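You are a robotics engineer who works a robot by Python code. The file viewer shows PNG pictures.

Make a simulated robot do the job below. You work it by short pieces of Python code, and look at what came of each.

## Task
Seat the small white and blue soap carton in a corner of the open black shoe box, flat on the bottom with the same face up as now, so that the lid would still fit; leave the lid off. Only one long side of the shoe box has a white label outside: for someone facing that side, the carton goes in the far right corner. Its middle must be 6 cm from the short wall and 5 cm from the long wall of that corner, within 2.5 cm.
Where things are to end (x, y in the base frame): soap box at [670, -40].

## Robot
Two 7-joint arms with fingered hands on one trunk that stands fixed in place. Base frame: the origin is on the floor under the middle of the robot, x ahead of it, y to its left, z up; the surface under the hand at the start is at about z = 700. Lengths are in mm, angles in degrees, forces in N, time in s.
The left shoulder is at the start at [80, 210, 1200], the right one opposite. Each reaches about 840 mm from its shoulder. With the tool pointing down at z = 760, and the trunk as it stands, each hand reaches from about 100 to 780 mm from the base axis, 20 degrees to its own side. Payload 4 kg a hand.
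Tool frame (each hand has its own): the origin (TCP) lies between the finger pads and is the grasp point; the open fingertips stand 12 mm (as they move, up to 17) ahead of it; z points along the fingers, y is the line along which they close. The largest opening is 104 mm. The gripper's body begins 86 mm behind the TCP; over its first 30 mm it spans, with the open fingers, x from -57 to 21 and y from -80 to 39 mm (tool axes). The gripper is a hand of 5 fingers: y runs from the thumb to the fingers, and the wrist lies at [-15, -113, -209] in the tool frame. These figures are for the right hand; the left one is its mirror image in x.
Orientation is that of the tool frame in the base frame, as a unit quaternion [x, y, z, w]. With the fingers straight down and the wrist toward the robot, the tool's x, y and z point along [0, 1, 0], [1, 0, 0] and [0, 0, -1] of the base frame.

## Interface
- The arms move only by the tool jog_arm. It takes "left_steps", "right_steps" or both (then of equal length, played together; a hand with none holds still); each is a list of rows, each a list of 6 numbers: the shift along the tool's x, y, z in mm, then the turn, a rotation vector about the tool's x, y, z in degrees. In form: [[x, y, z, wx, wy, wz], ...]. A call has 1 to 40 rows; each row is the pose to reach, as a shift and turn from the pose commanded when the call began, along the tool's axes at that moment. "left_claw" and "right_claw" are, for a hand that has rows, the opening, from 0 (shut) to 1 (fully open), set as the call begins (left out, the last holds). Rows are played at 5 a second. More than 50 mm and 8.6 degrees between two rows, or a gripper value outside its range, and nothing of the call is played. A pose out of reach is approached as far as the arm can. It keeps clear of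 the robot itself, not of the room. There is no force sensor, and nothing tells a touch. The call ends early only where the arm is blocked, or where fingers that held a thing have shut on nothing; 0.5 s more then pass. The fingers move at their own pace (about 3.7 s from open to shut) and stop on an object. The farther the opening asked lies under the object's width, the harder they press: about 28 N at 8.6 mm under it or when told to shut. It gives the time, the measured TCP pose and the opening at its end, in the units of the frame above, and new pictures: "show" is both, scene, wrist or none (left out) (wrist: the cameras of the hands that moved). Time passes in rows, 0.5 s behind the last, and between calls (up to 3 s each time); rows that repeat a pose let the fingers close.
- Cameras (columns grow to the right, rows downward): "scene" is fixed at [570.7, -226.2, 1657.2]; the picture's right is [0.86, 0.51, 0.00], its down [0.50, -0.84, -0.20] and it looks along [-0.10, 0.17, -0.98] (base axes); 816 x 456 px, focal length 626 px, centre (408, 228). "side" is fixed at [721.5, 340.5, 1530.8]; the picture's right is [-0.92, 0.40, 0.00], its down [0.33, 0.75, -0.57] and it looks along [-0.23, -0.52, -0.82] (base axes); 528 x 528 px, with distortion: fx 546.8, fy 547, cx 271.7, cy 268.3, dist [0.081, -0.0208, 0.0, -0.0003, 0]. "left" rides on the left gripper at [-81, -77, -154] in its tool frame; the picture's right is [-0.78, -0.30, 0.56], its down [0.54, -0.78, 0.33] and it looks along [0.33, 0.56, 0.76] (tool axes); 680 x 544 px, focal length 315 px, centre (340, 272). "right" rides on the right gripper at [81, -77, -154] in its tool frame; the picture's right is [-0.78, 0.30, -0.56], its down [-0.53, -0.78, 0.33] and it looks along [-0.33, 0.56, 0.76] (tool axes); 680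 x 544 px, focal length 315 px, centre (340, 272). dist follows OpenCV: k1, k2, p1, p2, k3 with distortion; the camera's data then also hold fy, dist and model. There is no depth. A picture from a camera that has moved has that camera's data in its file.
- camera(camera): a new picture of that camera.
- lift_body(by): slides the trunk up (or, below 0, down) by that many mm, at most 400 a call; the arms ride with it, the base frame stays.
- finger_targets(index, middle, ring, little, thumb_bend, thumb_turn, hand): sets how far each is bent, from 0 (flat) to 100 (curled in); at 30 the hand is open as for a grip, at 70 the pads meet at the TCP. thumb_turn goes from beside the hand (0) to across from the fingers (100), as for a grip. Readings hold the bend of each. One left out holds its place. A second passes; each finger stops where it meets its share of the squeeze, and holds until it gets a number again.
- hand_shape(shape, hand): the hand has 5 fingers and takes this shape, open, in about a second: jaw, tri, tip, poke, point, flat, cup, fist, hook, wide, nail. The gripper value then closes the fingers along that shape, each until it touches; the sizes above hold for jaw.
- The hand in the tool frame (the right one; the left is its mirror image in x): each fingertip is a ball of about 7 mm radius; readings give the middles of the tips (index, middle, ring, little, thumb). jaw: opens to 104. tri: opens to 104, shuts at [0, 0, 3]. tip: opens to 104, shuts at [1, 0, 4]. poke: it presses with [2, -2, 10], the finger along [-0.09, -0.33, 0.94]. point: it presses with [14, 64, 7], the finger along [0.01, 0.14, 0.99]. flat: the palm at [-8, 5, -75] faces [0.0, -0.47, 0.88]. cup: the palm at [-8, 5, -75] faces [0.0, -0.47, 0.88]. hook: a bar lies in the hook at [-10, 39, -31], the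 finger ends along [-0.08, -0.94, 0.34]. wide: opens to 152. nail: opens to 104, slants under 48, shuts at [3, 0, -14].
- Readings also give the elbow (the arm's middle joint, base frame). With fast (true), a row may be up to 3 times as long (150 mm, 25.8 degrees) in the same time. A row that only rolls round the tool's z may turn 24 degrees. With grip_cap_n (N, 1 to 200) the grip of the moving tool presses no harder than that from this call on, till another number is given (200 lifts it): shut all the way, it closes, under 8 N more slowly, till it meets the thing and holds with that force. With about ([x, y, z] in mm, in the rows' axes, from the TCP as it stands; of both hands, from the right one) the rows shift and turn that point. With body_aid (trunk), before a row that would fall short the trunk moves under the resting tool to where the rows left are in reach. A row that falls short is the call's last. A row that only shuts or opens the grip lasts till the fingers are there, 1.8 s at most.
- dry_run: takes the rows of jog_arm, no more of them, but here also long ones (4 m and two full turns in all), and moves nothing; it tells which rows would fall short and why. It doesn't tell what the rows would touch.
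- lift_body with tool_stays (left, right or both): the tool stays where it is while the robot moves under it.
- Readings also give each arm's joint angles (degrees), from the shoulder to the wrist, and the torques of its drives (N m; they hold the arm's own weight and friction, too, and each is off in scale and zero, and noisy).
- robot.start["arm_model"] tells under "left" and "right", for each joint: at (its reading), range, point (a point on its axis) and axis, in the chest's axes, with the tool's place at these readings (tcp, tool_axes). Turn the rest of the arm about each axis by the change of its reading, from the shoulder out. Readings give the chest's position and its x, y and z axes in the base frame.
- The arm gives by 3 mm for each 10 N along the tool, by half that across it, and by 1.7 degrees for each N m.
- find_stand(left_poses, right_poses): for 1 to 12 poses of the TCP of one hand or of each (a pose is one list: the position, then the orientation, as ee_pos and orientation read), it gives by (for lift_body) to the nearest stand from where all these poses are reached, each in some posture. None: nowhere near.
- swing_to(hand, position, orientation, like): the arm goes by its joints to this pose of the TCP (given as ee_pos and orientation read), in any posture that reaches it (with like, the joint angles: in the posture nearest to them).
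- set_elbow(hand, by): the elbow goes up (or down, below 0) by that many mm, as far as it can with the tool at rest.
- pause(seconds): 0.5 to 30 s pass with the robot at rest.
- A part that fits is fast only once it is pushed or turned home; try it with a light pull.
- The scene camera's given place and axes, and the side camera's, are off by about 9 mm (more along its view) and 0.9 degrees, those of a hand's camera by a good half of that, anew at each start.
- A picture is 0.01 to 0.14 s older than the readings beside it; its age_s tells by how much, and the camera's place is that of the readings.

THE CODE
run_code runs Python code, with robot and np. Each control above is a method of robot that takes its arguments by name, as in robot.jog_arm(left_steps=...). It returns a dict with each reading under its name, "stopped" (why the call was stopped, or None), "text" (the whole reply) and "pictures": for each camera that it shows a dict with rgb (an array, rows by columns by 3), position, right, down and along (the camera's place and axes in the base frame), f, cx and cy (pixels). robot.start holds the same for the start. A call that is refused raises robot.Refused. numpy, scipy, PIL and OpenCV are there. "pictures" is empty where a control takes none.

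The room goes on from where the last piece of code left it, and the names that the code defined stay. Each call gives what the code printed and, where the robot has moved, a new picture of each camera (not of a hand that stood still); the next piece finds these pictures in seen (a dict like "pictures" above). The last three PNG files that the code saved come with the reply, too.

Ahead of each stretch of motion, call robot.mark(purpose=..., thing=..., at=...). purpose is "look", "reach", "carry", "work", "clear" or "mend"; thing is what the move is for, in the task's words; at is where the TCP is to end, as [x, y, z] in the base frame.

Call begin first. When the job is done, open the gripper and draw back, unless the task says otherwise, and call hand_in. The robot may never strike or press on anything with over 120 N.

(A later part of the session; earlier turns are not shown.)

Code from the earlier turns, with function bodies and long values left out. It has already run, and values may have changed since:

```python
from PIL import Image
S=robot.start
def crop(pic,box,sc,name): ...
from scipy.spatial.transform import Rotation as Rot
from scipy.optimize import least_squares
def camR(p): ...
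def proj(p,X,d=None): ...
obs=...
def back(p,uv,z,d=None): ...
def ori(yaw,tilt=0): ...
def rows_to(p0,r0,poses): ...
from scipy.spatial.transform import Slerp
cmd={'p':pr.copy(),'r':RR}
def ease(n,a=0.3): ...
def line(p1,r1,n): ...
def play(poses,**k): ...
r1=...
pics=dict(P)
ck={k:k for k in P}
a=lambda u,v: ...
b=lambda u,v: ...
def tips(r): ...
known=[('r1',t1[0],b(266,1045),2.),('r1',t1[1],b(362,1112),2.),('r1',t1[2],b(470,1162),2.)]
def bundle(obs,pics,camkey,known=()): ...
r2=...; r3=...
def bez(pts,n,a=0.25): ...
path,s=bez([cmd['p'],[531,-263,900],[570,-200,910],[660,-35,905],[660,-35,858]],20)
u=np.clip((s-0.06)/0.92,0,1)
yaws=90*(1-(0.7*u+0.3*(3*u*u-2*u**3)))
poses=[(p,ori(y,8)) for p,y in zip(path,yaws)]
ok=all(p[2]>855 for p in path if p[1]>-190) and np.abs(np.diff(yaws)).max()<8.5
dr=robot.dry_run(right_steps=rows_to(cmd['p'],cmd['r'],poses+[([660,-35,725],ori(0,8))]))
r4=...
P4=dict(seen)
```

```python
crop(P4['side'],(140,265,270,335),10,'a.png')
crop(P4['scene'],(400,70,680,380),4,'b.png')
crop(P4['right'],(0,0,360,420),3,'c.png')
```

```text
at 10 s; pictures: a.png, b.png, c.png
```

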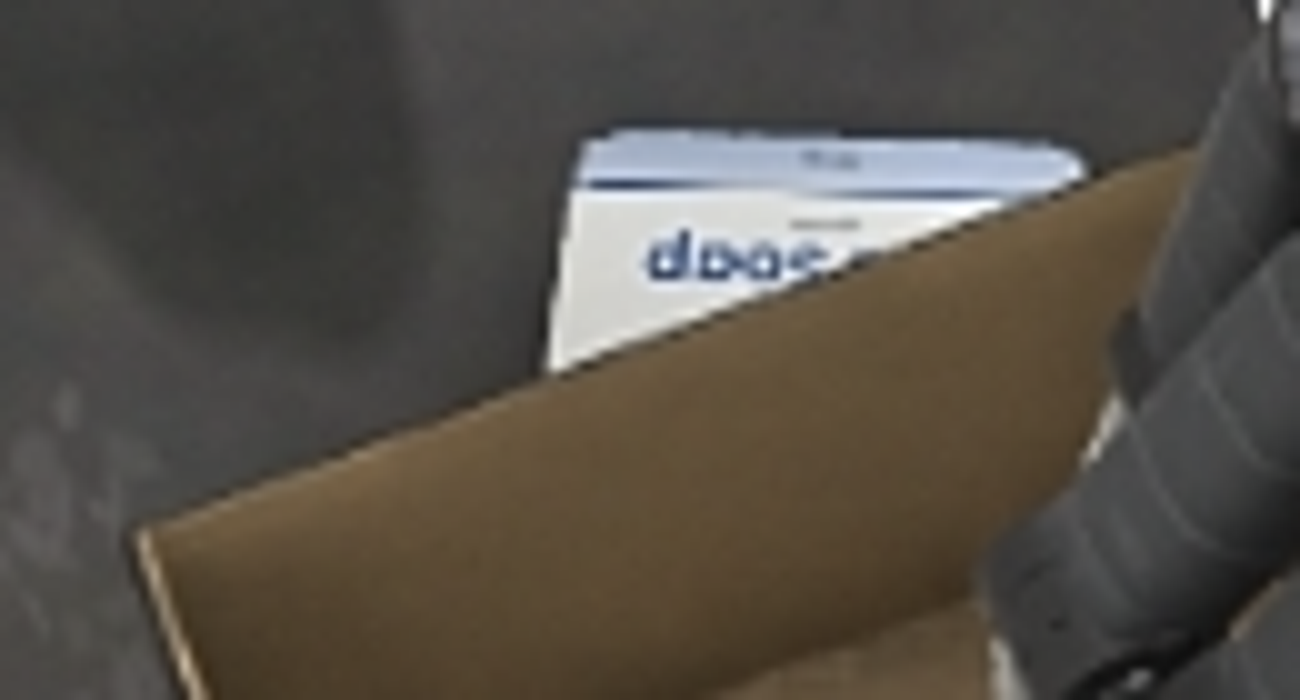

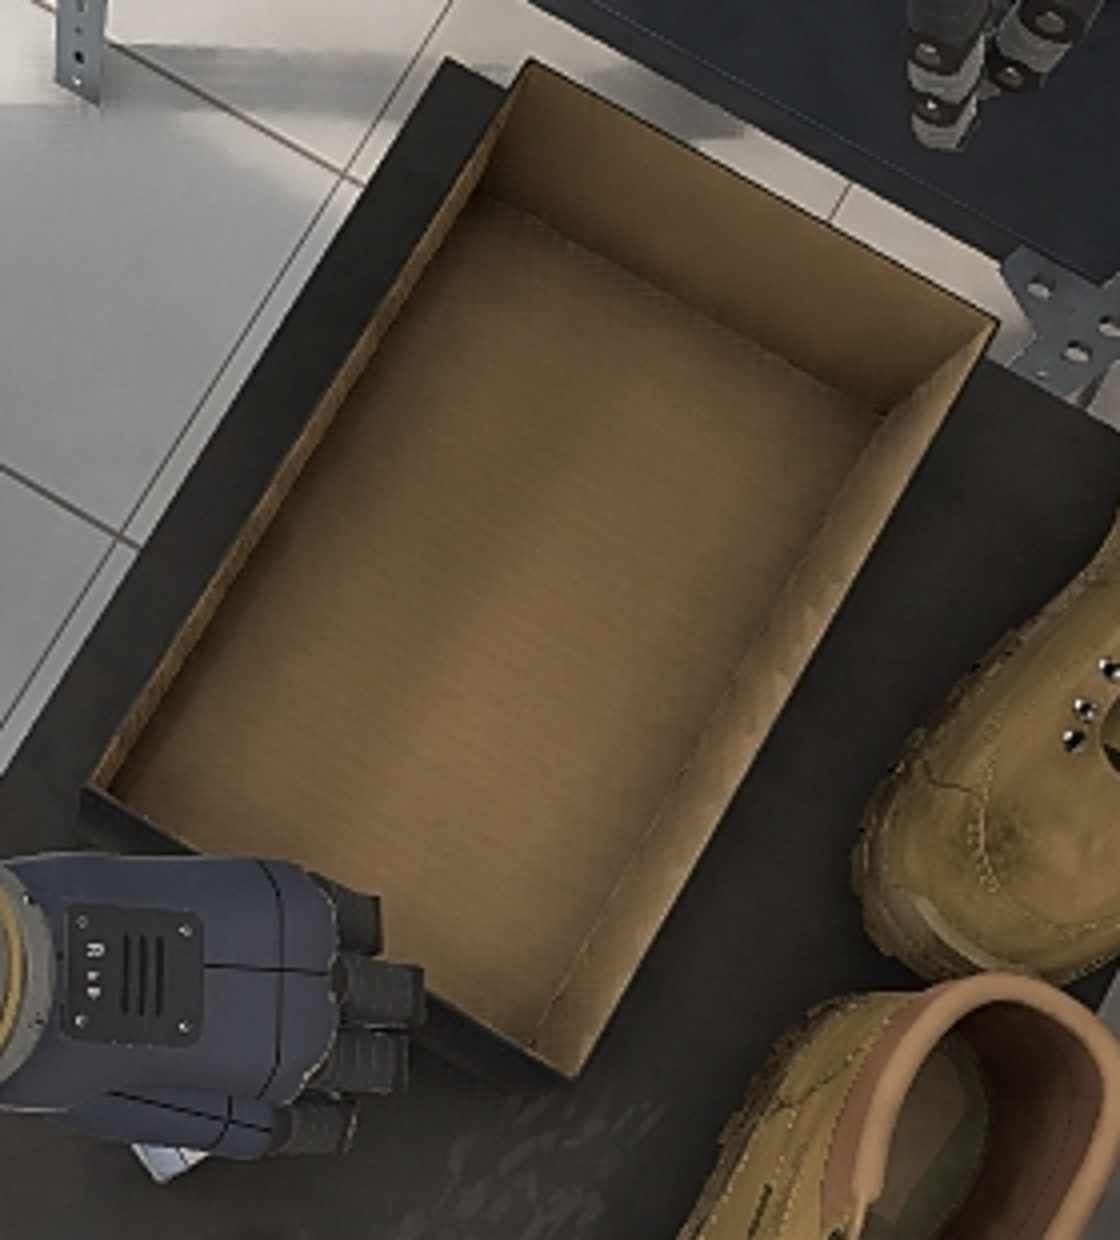

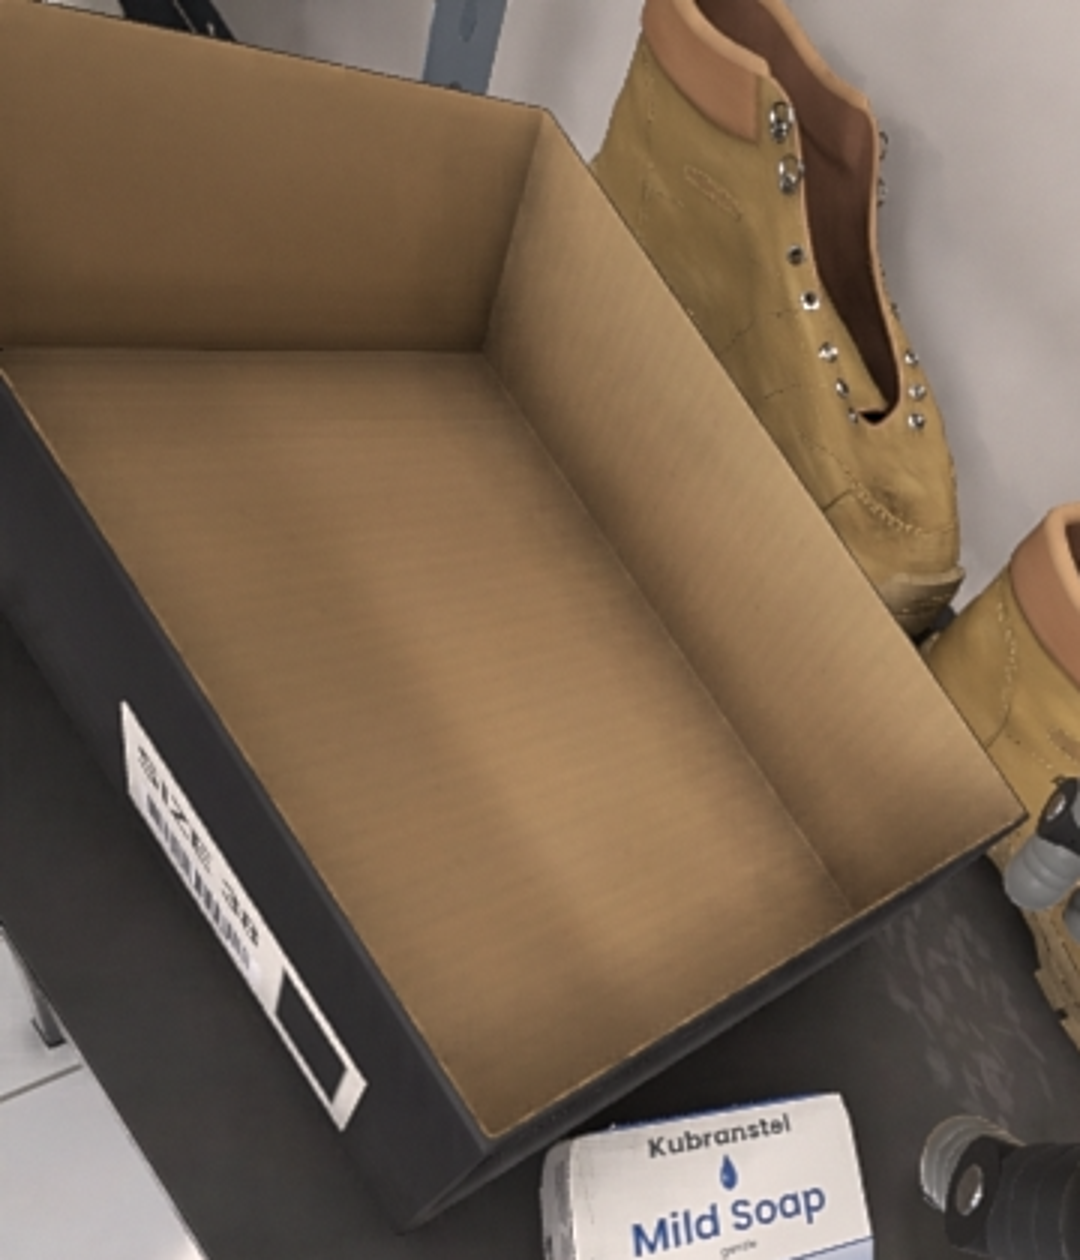

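```python
pics['r2']=r2['pictures']['right']; ck['r2']='right'
pics['r3']=r3['pictures']['right']; ck['r3']='right'
pics['r4']=P4['right']; ck['r4']='right'
c2=lambda u,v:(240+u/6,230+v/6); c4=lambda u,v:(120+u/7,340+v/7); c3=lambda u,v:(230+u/4,200+v/4)
obs['drop']['r2']=c2(772,564); obs['dashN']['r2']=c2(281,579); obs['sNH']['r2']=c2(462,177); obs['sNL']['r2']=c2(259,688)
obs['sNLb']={'r1':a(70,590),'r2':c2(87,800)}
obs['Mb']={'r1':a(385,385),'r2':c2(490,547),'scene':(310+282/8,320+364/8),'right':(120+420/8,285+611/8)}
obs['A2']={'scene':(400+90/4,70+787/4),'r4':c4(298,300)}
obs['B2']={'scene':(400+574/4,70+1080/4),'r4':(1029/3,817/3),'side':(153.8,318)}
obs['C2']={'scene':(400+999/4,70+322/4),'r4':(545/3,106/3)}
obs['Cb2']={'scene':(400+884/4,70+417/4),'r4':(484/3,352/3)}
obs['dashF2']={'side':(140+57.5,265+18.3),'r4':c4(1196,506)}
obs['sFL2']={'side':(140+58.5,265+13.8),'r4':c4(1199,580),'scene':(400+160/4,70+1184/4)}
t4=tips(r4)
known2=known+[('r4',t4[0],c3(459,374),2.),('r4',t4[1],c3(539,423),2.),('r4',t4[2],c3(633,460),2.)]
D,X=bundle(obs,pics,ck,known2)
zt=X['drop'][2]
N={}
for n,uv in {'drop':(860,365),'dashN':(518,702),'dashF':(1196,506),'sFH':(1120,170),'sFL':(1199,580),'sNH':(493,280),'sNL':(540,780),'Mb':(650,552)}.items():
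    N[n]=back(pics['r4'],c4(*uv),X[n][2],D['right']); print('now',n,N[n].round(1))
print('Ab now',back(pics['r4'],c4(95,497),X['Ab'][2],D['right']))
for n,uv in {'drop':(555,503),'dashN':(226,501),'sNH':(357,241),'sNL':(209,572),'Mb':(366,487),'sNLb':(97,645)}.items():
    print('gripped',n,back(pics['r3'],c3(*uv),X[n][2],D['right']).round(1),X[n].round(1))
print(tips(r3).round(1))
```

```text
cost 30.478639716425185
left [-0.18  1.23 -8.44 -0.03 -0.06 -0.42]
right [-0.48 -2.53  7.68 -0.33  0.4  -0.  ]
scene [ 2.56  0.65  8.55 -0.46 -0.85  0.67]
side [-0.52 -3.42 -6.46  0.21  0.14 -0.52]
A [ 537.6 -103.2  817. ] [0.7 0.8 1.3]
B [ 724.6 -103.   815.5] [1.1 0.9 1.5]
C [725.9 204.6 815.8] [1.5 1.6 1.8]
D [538.7 205.9 814.5] [1.2 1.7 1.7]
T [503.7 252.1 697.5] [1.4 2.  2.8]
Cb [725.9 204.  701.7] [2.3 2.9 6. ]
coin [ 727.9 -283.   700. ] [1.  0.9 1.6]
drop [ 541.1 -251.4  732.2] [0.6 0.7 1.2]
dashF [ 585.  -280.   733.4] [0.7 0.8 2.1]
dashN [ 495.8 -279.5  731.1] [0.5 0.7 1.3]
sFH [ 584.5 -231.6  733.1] [0.7 0.7 1.4]
sFL [ 584.2 -290.7  730.2] [0.7 0.9 2.2]
sNH [ 497.5 -231.5  731.1] [0.5 0.7 1.2]
sNL [ 497.1 -288.8  731.4] [0.5 0.7 1.4]
green [ 552.5 -489.2  708.1] [1.1 2.4 3.6]
Ab [ 536.2 -102.8  701.6] [0.9 1.4 2.3]
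sNLb [ 500.1 -285.2  688. ] [2.3 3.3 8.8]
Mb [ 511.8 -266.9  731.9] [0.6 0.7 1.4]
A2 [ 537.1 -100.3  810.3] [0.9 0.8 3.9]
B2 [ 723.5 -102.3  815.8] [1.1 0.8 1.6]
C2 [726.  205.1 819.4] [1.7 2.3 2.2]
Cb2 [725.6 203.7 707.4] [2.  2.8 3.6]
dashF2 [ 633.8 -188.   732.5] [1.  1.2 2.5]
sFL2 [ 628.9 -197.5  730.1] [0.8 0.8 2.1]
now drop [ 606.  -142.8  732.2]
now dashN [ 552.8 -148.6  731.1]
now dashF [ 633.4 -187.9  733.4]
now sFH [ 653.  -144.2  733.1]
now sFL [ 629.2 -196.4  730.2]
now sNH [ 575.  -106.1  731.1]
now sNL [ 550.3 -157.1  731.4]
now Mb [ 572.7 -144.6  731.9]
Ab now [ 534.93577233 -100.43043918  701.55717956]
gripped drop [ 538.8 -251.9  732.2] [ 541.1 -251.4  732.2]
gripped dashN [ 492.3 -278.3  731.1] [ 495.8 -279.5  731.1]
gripped sNH [ 496.1 -230.   731.1] [ 497.5 -231.5  731.1]
gripped sNL [ 493.5 -287.6  731.4] [ 497.1 -288.8  731.4]
gripped Mb [ 509.1 -266.5  731.9] [ 511.8 -266.9  731.9]
gripped sNLb [ 496.9 -283.3  688. ] [ 500.1 -285.2  688. ]
[[ 525.5 -228.3  722.7]
 [ 542.8 -228.1  723.6]
 [ 559.6 -227.7  726.6]
 [ 574.1 -231.6  739.2]
 [ 530.7 -298.3  715.3]]
at 10 s; pictures: none, as the robot has not moved
```

```python
def tool_pt(pic,r,uv,x,d):
    R=Rot.from_quat(r['right_orientation']); p=np.array(r['right_ee_pos'])
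    o=least_squares(lambda v:proj(pic,p+R.apply(np.r_[x,v]),d)[0]-uv,[0,0]); return np.r_[x,o.x].round(1)
print('r3 iPIP',tool_pt(pics['r3'],r3,c3(598,163),18.2,D['right']),'iDIP',tool_pt(pics['r3'],r3,c3(495,255),16.3,D['right']),'tIP',tool_pt(pics['r3'],r3,c3(354,838),11.3,D['right']))
print('r4 iPIP',tool_pt(pics['r4'],r4,c3(592,180),18.2,D['right']),'iDIP',tool_pt(pics['r4'],r4,c3(488,276),16.3,D['right']),'tIP',tool_pt(pics['r4'],r4,c3(373,783),11.3,D['right']))
print('r1 iPIP',tool_pt(pics['r1'],r1,b(412,885),18.2,D['right']),'iDIP',tool_pt(pics['r1'],r1,b(297,962),16.3,D['right']),'tIP',tool_pt(pics['r1'],r1,a(646,847),11.3,D['right']))
crop(P4['side'],(155,130,275,270),8,'a.png')
im=Image.fromarray(np.clip((P4['scene']['rgb']/255.)**0.6*255,0,255).astype(np.uint8)).crop((400,270,530,380)); im.resize((1170,990),Image.BICUBIC).save('b.png')
```

```text
r3 iPIP [ 18.2  46.7 -33.8] iDIP [16.3 43.1 -8.6] tIP [ 11.3 -42.7 -15.5]
r4 iPIP [ 18.2  37.9 -40. ] iDIP [ 16.3  33.6 -16. ] tIP [ 11.3 -38.3 -22.4]
r1 iPIP [ 18.2  44.6 -40.8] iDIP [ 16.3  47.5 -16.5] tIP [ 11.3 -50.5 -20.6]
at 10 s; pictures: a.png, b.png
```

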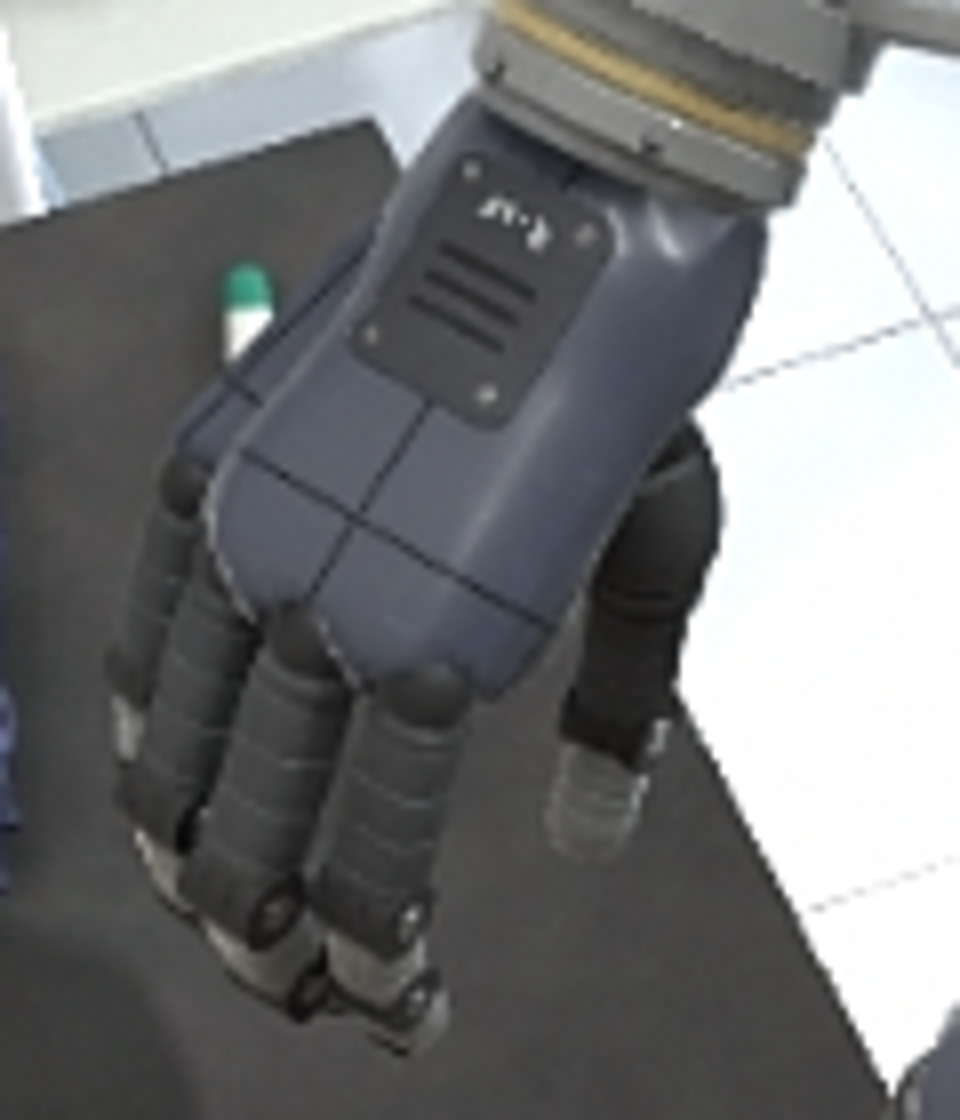

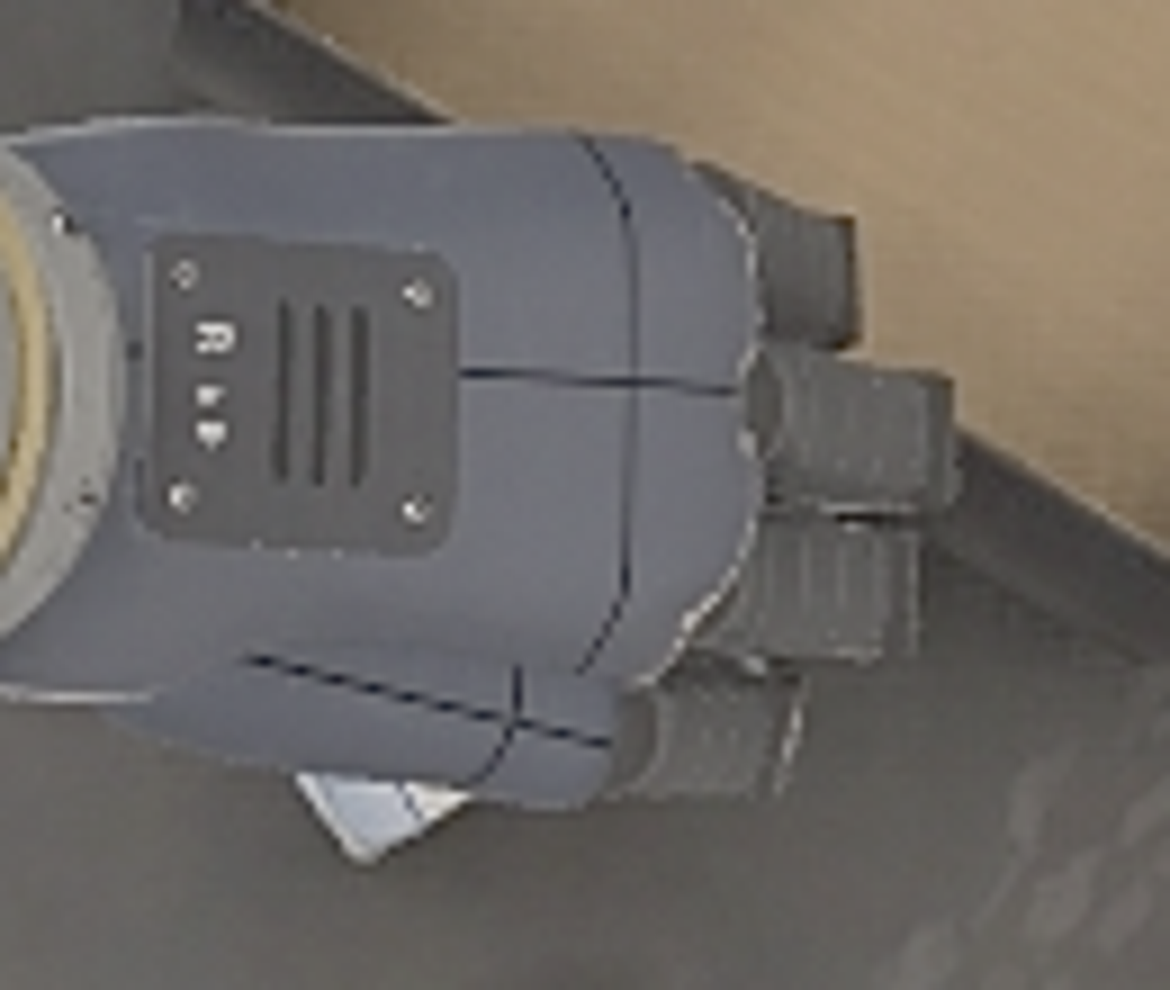

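```python
for n,r in (('right',S),('r1',r1),('r2',r2),('r3',r3),('r4',r4)):
    R=Rot.from_quat(r['right_orientation']); p=np.array(r['right_ee_pos'])
    print(n,R.inv().apply(pics[n]['position']-p).round(1),R.inv().apply(pics[n]['along']).round(3))
R4=Rot.from_quat(r4['right_orientation']); p4=np.array(r4['right_ee_pos'])
def tool_z(pic,uv,z,d):
    o=least_squares(lambda v:proj(pic,p4+R4.apply(np.r_[v,z]),d)[0]-uv,[0,0]); return np.r_[o.x,z].round(1)
sc=lambda u,v:(400+u/9,270+v/9)
for n,uv,z in (('i out',(855,215),-38),('i in',(861,342),-38),('m',(951,375),-40),('m2',(958,500),-40),('ring',(918,530),-42),('ring2',(918,650),-42),('little',(803,680),-50),('little2',(785,795),-50),('palm edge',(560,810),-80),('heel',(120,700),-120),('idx edge',(560,130),-80)):
    print(n,tool_z(P4['scene'],sc(*uv),z,D['scene']))
sd=lambda u,v:(155+u/8,130+v/8)
print('iPIP',tool_pt(P4['side'],r4,sd(410,925),18.2,D['side']),'mPIP',tool_pt(P4['side'],r4,sd(272,915),-0.3,D['side']),'mDIP',tool_pt(P4['side'],r4,sd(310,993),-1,D['side']),'iDIP',tool_pt(P4['side'],r4,sd(415,1002),16.3,D['side']))
print((proj(P4['side'],t4,D['side'])-[155,130])*8)
```

```text
right [  79.4  -77.5 -154.2] [-0.335  0.557  0.76 ]
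r1 [  81.8  -77.1 -156.1] [-0.335  0.556  0.761]
r2 [  82.2  -77.3 -154.2] [-0.336  0.557  0.76 ]
r3 [  83.8  -77.1 -154.7] [-0.334  0.556  0.761]
r4 [  80.5  -77.3 -155.9] [-0.332  0.555  0.762]
i out [ 18.2  47.9 -38. ]
i in [  2.3  48.6 -38. ]
m [ -1.8  59.6 -40. ]
m2 [-17.2  60.4 -40. ]
ring [-21.1  55.5 -42. ]
ring2 [-35.7  55.4 -42. ]
little [-39.8  41.4 -50. ]
little2 [-53.6  39.2 -50. ]
palm edge [-56.2  13.3 -80. ]
heel [ -45.5  -33.9 -120. ]
idx edge [ 23.5  12.6 -80. ]
iPIP [ 18.2  42.7 -36. ] mPIP [ -0.3  56.8 -37.2] mDIP [-1.  47.7 -9.4] iDIP [ 16.3  39.6 -12.6]
[[ 405.6987936  1011.49256274]
 [ 333.42052395  963.38316881]
 [ 263.40441681  910.98358335]
 [ 189.50340299  830.32096159]
 [ 591.88318936  810.75153716]]
at 10 s; pictures: none, as the robot has not moved
```

```python
Cc=np.array([601.6,-150.9,0]); th=np.radians(-26); U=np.array([np.cos(th),np.sin(th),0]); V=np.array([-np.sin(th),np.cos(th),0])
g=Cc+3*U-22*V
path,s=bez([cmd['p'],g+[0,-3,885],g+[0,0,850],g+[0,0,752]],12,0.3)
sl=Slerp([0,1],Rot.concatenate([cmd['r'],ori(64,4)]))
poses=[(p,sl(min(1,x))) for p,x in zip(path,s)]
for p,r in poses: print(p.round(0), (p+r.apply([-1,73,-16])).round(0),(p+r.apply([13,64,10])).round(0))
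dr=robot.dry_run(right_steps=rows_to(cmd['p'],cmd['r'],poses+[(g+[0,0,716],ori(64,4))])); print(dr['text'])
if 'every row is in reach' in dr['text']:
    robot.mark(purpose='mend',thing='soap carton',at=[596,-169,716])
    r5=play(poses,right_claw=1.0,show='both')
    crop(r5['pictures']['right'],(220,180,460,480),4,'a.png')
```

```text
[ 601. -143.  895.] [ 662. -109.  921.] [650. -99. 894.]
[ 599. -152.  890.] [ 659. -115.  916.] [ 647. -106.  889.]
[ 597. -162.  880.] [ 655. -121.  905.] [ 642. -113.  878.]
[ 596. -168.  864.] [ 651. -124.  889.] [ 638. -116.  862.]
[ 595. -170.  848.] [ 647. -123.  872.] [ 634. -117.  845.]
[ 595. -171.  831.] [ 644. -120.  855.] [ 630. -115.  828.]
[ 595. -172.  814.] [ 641. -118.  837.] [ 626. -114.  811.]
[ 595. -172.  797.] [ 637. -115.  820.] [ 622. -112.  793.]
[ 595. -172.  781.] [ 634. -112.  803.] [ 618. -110.  776.]
[ 595. -172.  766.] [ 630. -110.  787.] [ 615. -109.  761.]
[ 595. -172.  756.] [ 628. -108.  777.] [ 612. -109.  750.]
[ 595. -172.  752.] [ 627. -108.  773.] [ 611. -108.  746.]
every row is in reach
right fingertips at the last pose, as now bent (base frame): [[603.0, -142.0, 714.0], [618.0, -150.0, 714.0], [633.0, -156.0, 718.0], [646.0, -162.0, 730.0], [582.0, -200.0, 710.0]]
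stopped None
clock 13.3
right_ee_pos [594.6, -172.9, 749.7]
right_orientation [0.223, 0.974, 0.035, 0.006]
right_width 103.1
right_shape jaw
right_bend [33.0, 30.0, 30.0, 30.0, 30.0, 97.0]
right_fingertips [[5.6, 54.7, 4.4], [-11.1, 58.9, 4.0], [-27.1, 59.3, 0.7], [-43.3, 56.3, -18.4], [0.1, -60.4, 1.0]]
right_joint angles [6.8, 40.0, 7.5, 45.8, 35.9, -77.8, -82.5]
right_joint torques [0.22, 12.72, 0.73, 5.67, 0.96, 0.3, -0.02]
right_elbow [257.6, -226.9, 953.7]
chest position [4.1, -1.2, 1200.7]
at 13 s; pictures: scene, right, side, a.png
```

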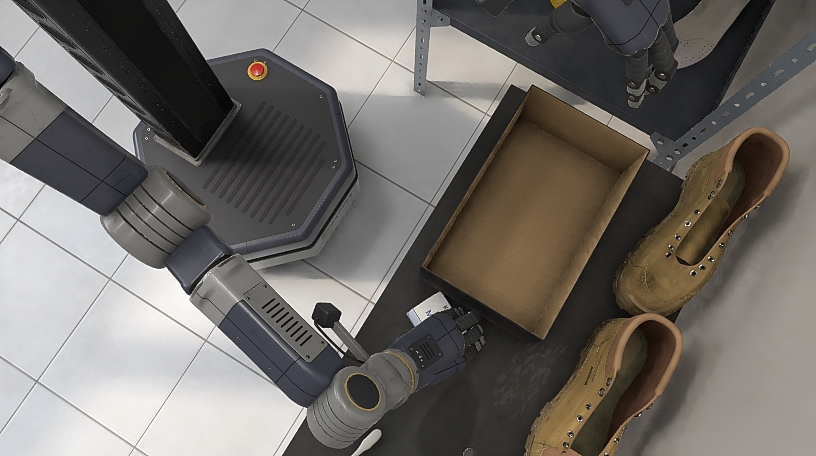

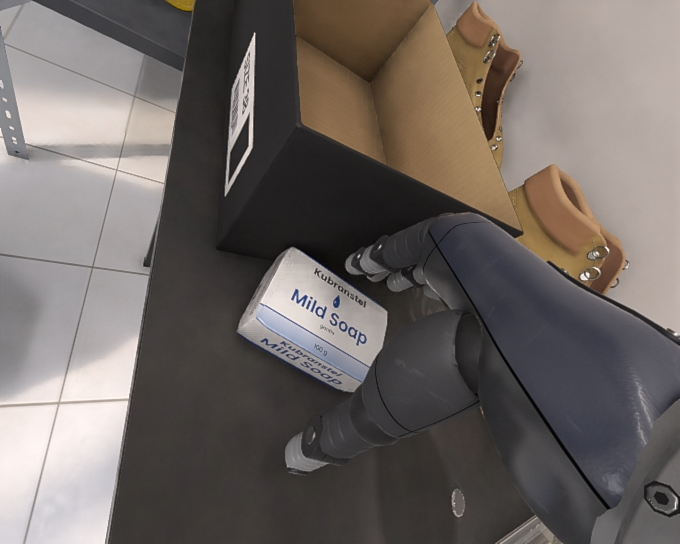

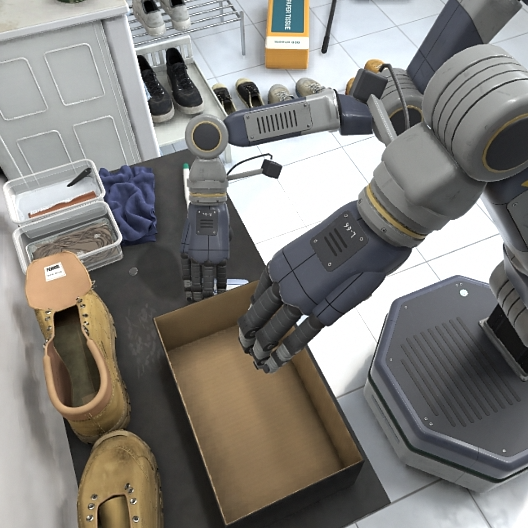

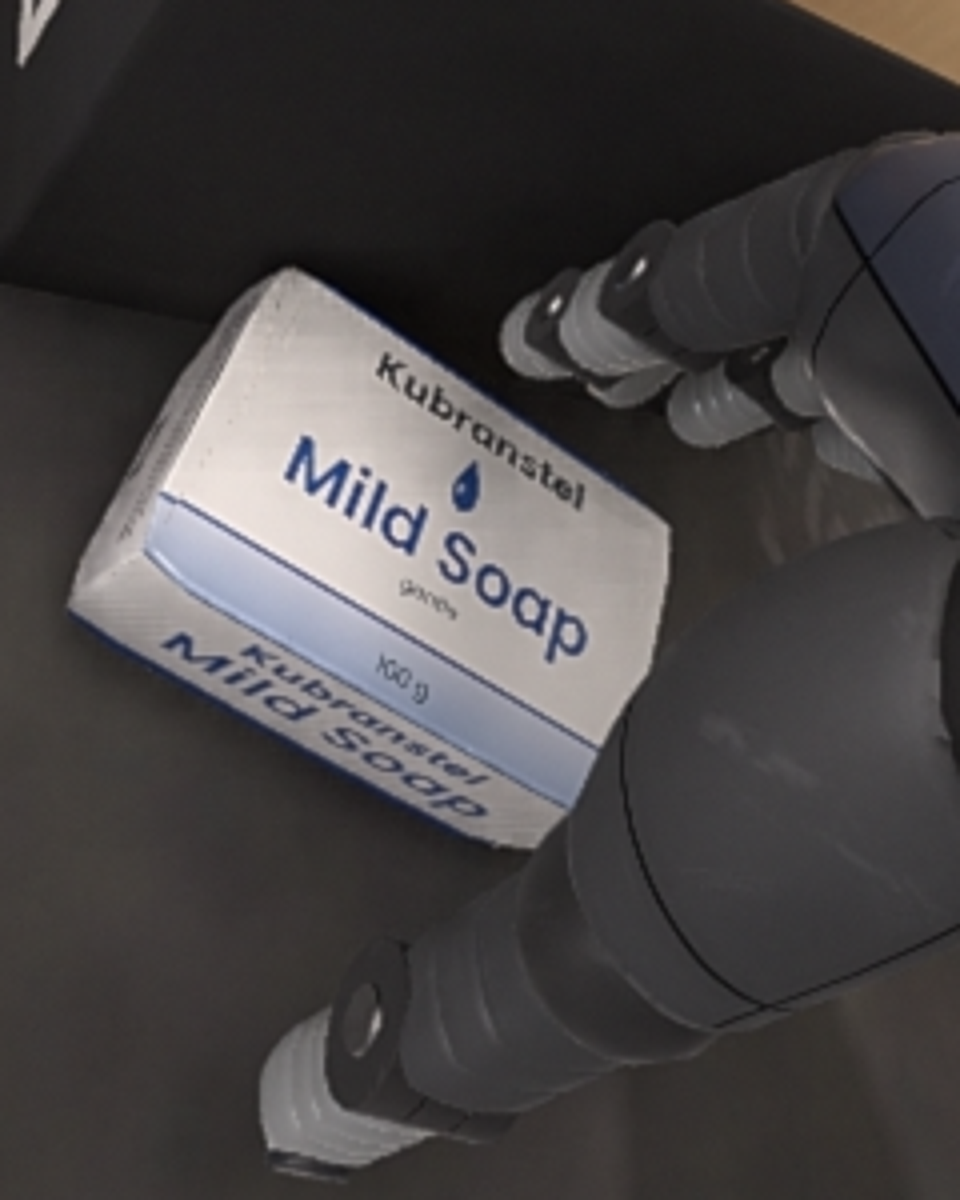

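```python
P5=dict(seen)
q=robot.camera(camera='right'); print(q['text'])
pics['r5']=P5['right']; ck['r5']='right'
c5=lambda u,v:(220+u/4,180+v/4)
crop(P5['right'],(220,180,460,480),4,'a.png')
def gcrop(pic,box,sc,name,g=0.6):
    im=Image.fromarray(np.clip((pic['rgb']/255.)**g*255,0,255).astype(np.uint8)).crop(box); im.resize((im.width*sc,im.height*sc),Image.BICUBIC).save(name)
gcrop(P5['scene'],(395,250,555,390),7,'b.png')
gcrop(P5['right'],(200,90,540,280),4,'c.png')
```

```text
taken
at 13 s; pictures: a.png, b.png, c.png
```

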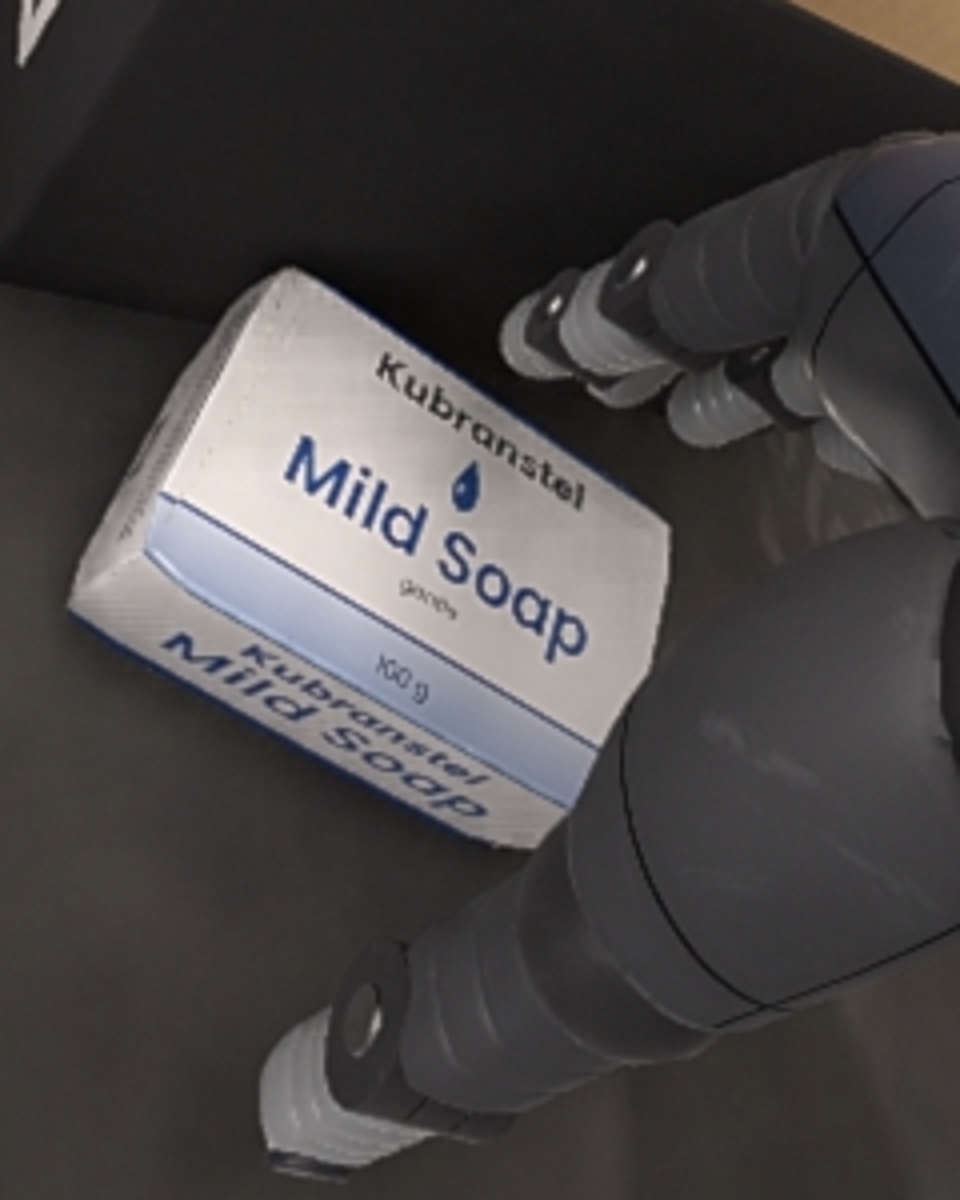

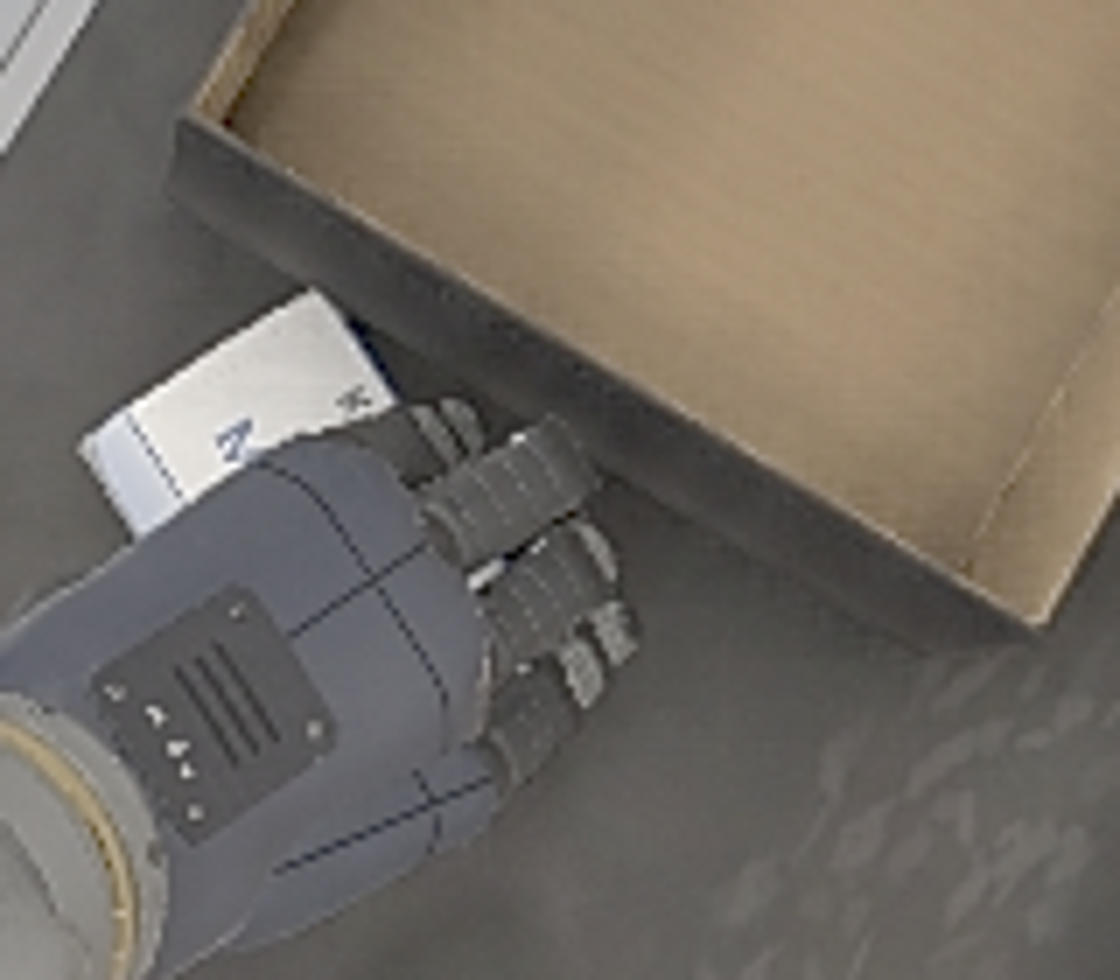

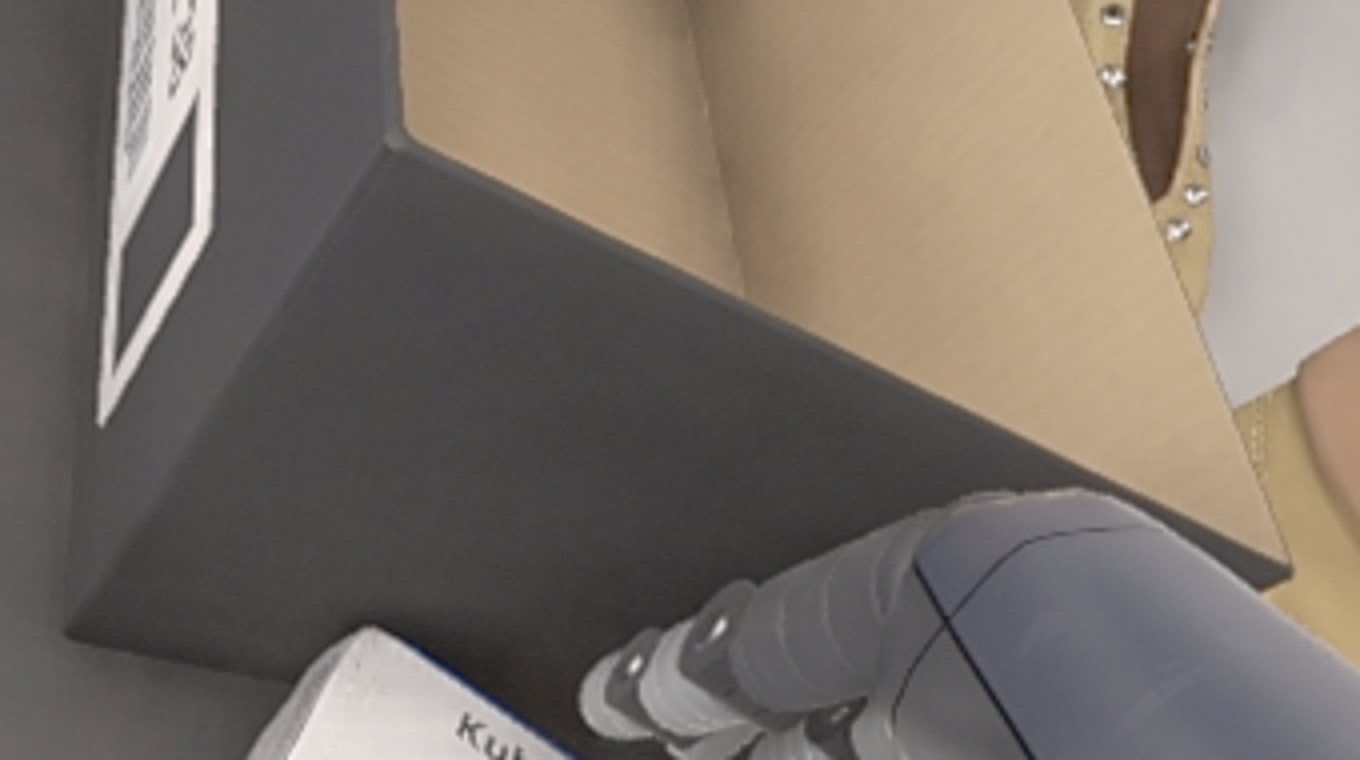

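```python
s5=lambda u,v:(395+u/7,250+v/7); w5=lambda u,v:(200+u/4,90+v/4)
obs['A2']['r5']=w5(395,140); obs['B2']['r5']=w5(1293,569); obs['coin']['r5']=(458,502.5)
obs['Ab2']={'r5':w5(64,635),'r4':c4(95,497),'scene':s5(165,197)}
obs['drop2']={'r4':c4(860,365),'r5':c5(467,492)}
obs['dashN2']={'r4':c4(518,702),'r5':c5(160,493),'scene':s5(127,408)}
obs['sNH2']={'r4':c4(493,280),'r5':c5(288,266),'scene':s5(314,288)}
obs['sFH2']={'r4':c4(1120,170),'r5':c5(671,523)}
obs['sNL2']={'r4':c4(540,780),'r5':c5(143,553),'scene':s5(78,443)}
obs['Mb2']={'r4':c4(650,552),'r5':c5(287,477),'scene':s5(216,440)}
obs['sNLb2']={'r4':c4(485,820),'r5':c5(68,609)}
t5=tips(r5)
known3=known2+[('r5',t5[0],c5(536,344),2.),('r5',t5[2],c5(702,413),2.)]
D,X=bundle(obs,pics,ck,known3)
uv=lambda p:np.array([(p-Cc)@U,(p-Cc)@V,p[2]]).round(1)
for n in ('drop2','dashN2','dashF2','sNH2','sFH2','sNL2','sFL2','sNLb2'): print(n,uv(X[n]))
for t in t5: print('tip',uv(t),t.round(1))
print('edge',[uv(back(pics['r5'],c5(*p),731,D['right'])) for p in ((380,322),(480,390),(580,459))])
print('bottom edge',[uv(back(pics['r5'],c5(*p),700,D['right'])) for p in ((150,670),(300,752),(450,828))])
print('thumb top edge',[uv(back(pics['r5'],c5(*p),732,D['right'])) for p in ((250,627),(400,712),(550,796))])
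```

```text
cost 38.59247809916249
left [-0.29  1.43 -8.77  0.   -0.04 -0.41]
right [-0.4  -2.57  7.79 -0.35  0.42  0.08]
scene [ 2.02  0.9   7.95 -0.49 -0.87  0.71]
side [-0.6  -2.88 -7.43  0.17  0.12 -0.45]
A [ 537.3 -103.2  817. ] [0.6 0.7 1.2]
B [ 724.6 -102.8  815.2] [0.9 0.7 1.5]
C [725.7 205.2 815.7] [1.3 1.4 1.7]
D [538.3 206.3 814.3] [1.  1.5 1.6]
T [503.2 252.5 697.7] [1.2 1.7 2.8]
Cb [725.7 204.7 701.3] [2.  2.8 6. ]
coin [ 727.9 -282.8  699.6] [0.8 0.7 1.3]
drop [ 541.  -251.4  732.4] [0.5 0.6 1.1]
dashF [ 584.9 -280.   733.5] [0.7 0.8 2. ]
dashN [ 495.8 -279.5  731.4] [0.5 0.6 1.1]
sFH [ 584.4 -231.5  733.2] [0.6 0.7 1.3]
sFL [ 584.2 -290.7  730.3] [0.7 0.8 2.1]
sNH [ 497.4 -231.6  731.3] [0.5 0.7 1. ]
sNL [ 497.1 -288.9  731.7] [0.5 0.6 1.2]
green [ 552.7 -489.1  708.6] [1.1 2.3 3.5]
Ab [ 535.8 -103.   701.7] [0.9 1.3 2.2]
sNLb [ 500.2 -285.1  688. ] [2.3 3.3 8.8]
Mb [ 511.7 -267.   732.2] [0.5 0.7 1.2]
A2 [ 536.3 -100.8  815.6] [0.6 0.6 0.9]
B2 [ 723.6 -102.3  815.2] [0.9 0.7 1.1]
C2 [725.9 205.8 818.9] [1.5 2.  2.1]
Cb2 [725.6 204.5 706.6] [1.7 2.5 3.4]
dashF2 [ 633.8 -187.9  732.7] [1.  1.1 2.3]
sFL2 [ 628.9 -197.4  730.3] [0.7 0.8 1.9]
Ab2 [ 535.4 -100.6  699.7] [0.6 0.8 2.1]
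drop2 [ 605.8 -142.9  733.8] [1.3 0.8 2.2]
dashN2 [ 553.  -148.2  732.3] [0.7 0.6 1.8]
sNH2 [ 574.5 -106.4  733.3] [0.7 0.7 1.7]
sFH2 [ 652.8 -144.1  733.4] [1.8 0.8 2.3]
sNL2 [ 549.6 -158.   734.5] [0.7 0.6 1.8]
Mb2 [ 572.4 -144.3  734.1] [0.7 0.6 1.7]
sNLb2 [ 548.3 -159.4  708.9] [0.9 0.7 2.5]
drop2 [3.000e-01 9.000e+00 7.338e+02]
dashN2 [-44.9 -18.9 732.3]
dashF2 [ 45.1 -19.2 732.7]
sNH2 [-43.8  28.1 733.3]
sFH2 [ 43.   28.6 733.4]
sNL2 [-43.7 -29.2 734.5]
sFL2 [ 44.9 -29.8 730.3]
sNLb2 [-44.2 -31.1 708.9]
tip [ -2.5  32.  749.2] [ 613.4 -121.1  749.2]
tip [ 14.2  36.2 749.8] [ 630.3 -124.6  749.8]
tip [ 30.2  36.5 753.1] [ 644.8 -131.4  753.1]
tip [ 46.5  32.2 771.9] [ 657.5 -142.4  771.9]
tip [  3.5 -83.  744.4] [ 568.3 -227.   744.4]
edge [array([-24.3,  31. , 731. ]), array([ -2.1,  31.1, 731. ]), array([ 21.6,  30.9, 731. ])]
bottom edge [array([-26.8, -30.1, 700. ]), array([  2.5, -30.4, 700. ]), array([ 34.3, -29.8, 700. ])]
thumb top edge [array([-24.4, -29.8, 732. ]), array([  2.4, -29.9, 732. ]), array([ 31.9, -29.8, 732. ])]
at 13 s; pictures: none, as the robot has not moved
```

```python
def cam_tcp(pic,r): return pic['position']-Rot.from_quat(r['right_orientation']).apply([81,-77,-154.3])
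print(cam_tcp(pics['r5'],r5))
g=Cc+6*U-16.5*V
p0=cmd['p'].copy()
poses=[(np.r_[(p0+(g-p0)*f)[:2],z],ori(64,4)) for f,z in ((.4,750.5),(.85,746),(1,738),(1,729),(1,721),(1,717))]
robot.mark(purpose='mend',thing='soap carton',at=[float(g[0]),float(g[1]),717])
r6=play(poses,show='both')
print(cam_tcp(r6['pictures']['right'],r6)); print([uv(t) for t in tips(r6)])
crop(r6['pictures']['right'],(220,180,460,480),4,'a.png')
```

```text
[ 594.47679805 -171.87140525  751.72922136]
stopped None
clock 15.0
right_ee_pos [598.5, -168.3, 715.6]
right_orientation [0.224, 0.974, 0.035, 0.005]
right_width 104.1
right_shape jaw
right_bend [29.0, 30.0, 30.0, 30.0, 30.0, 97.0]
right_fingertips [[6.2, 60.9, 1.8], [-11.1, 58.9, 4.0], [-27.1, 59.3, 0.7], [-43.3, 56.3, -18.4], [0.1, -60.4, 1.0]]
right_joint angles [6.8, 41.5, 7.9, 36.7, 36.8, -71.7, -87.2]
right_joint torques [0.38, 12.88, 0.58, 5.15, 0.93, 0.19, -0.07]
right_elbow [263.4, -229.7, 964.7]
chest position [4.1, -1.2, 1200.7]
[ 599.05890339 -168.51069671  716.82640671]
[array([ -1.5,  43.9, 718.1]), array([ 15.8,  42.1, 715.7]), array([ 31.8,  42.3, 718.9]), array([ 48.2,  37.9, 737.7]), array([  4.8, -77.2, 710.4])]
at 15 s; pictures: scene, right, side, a.png
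```

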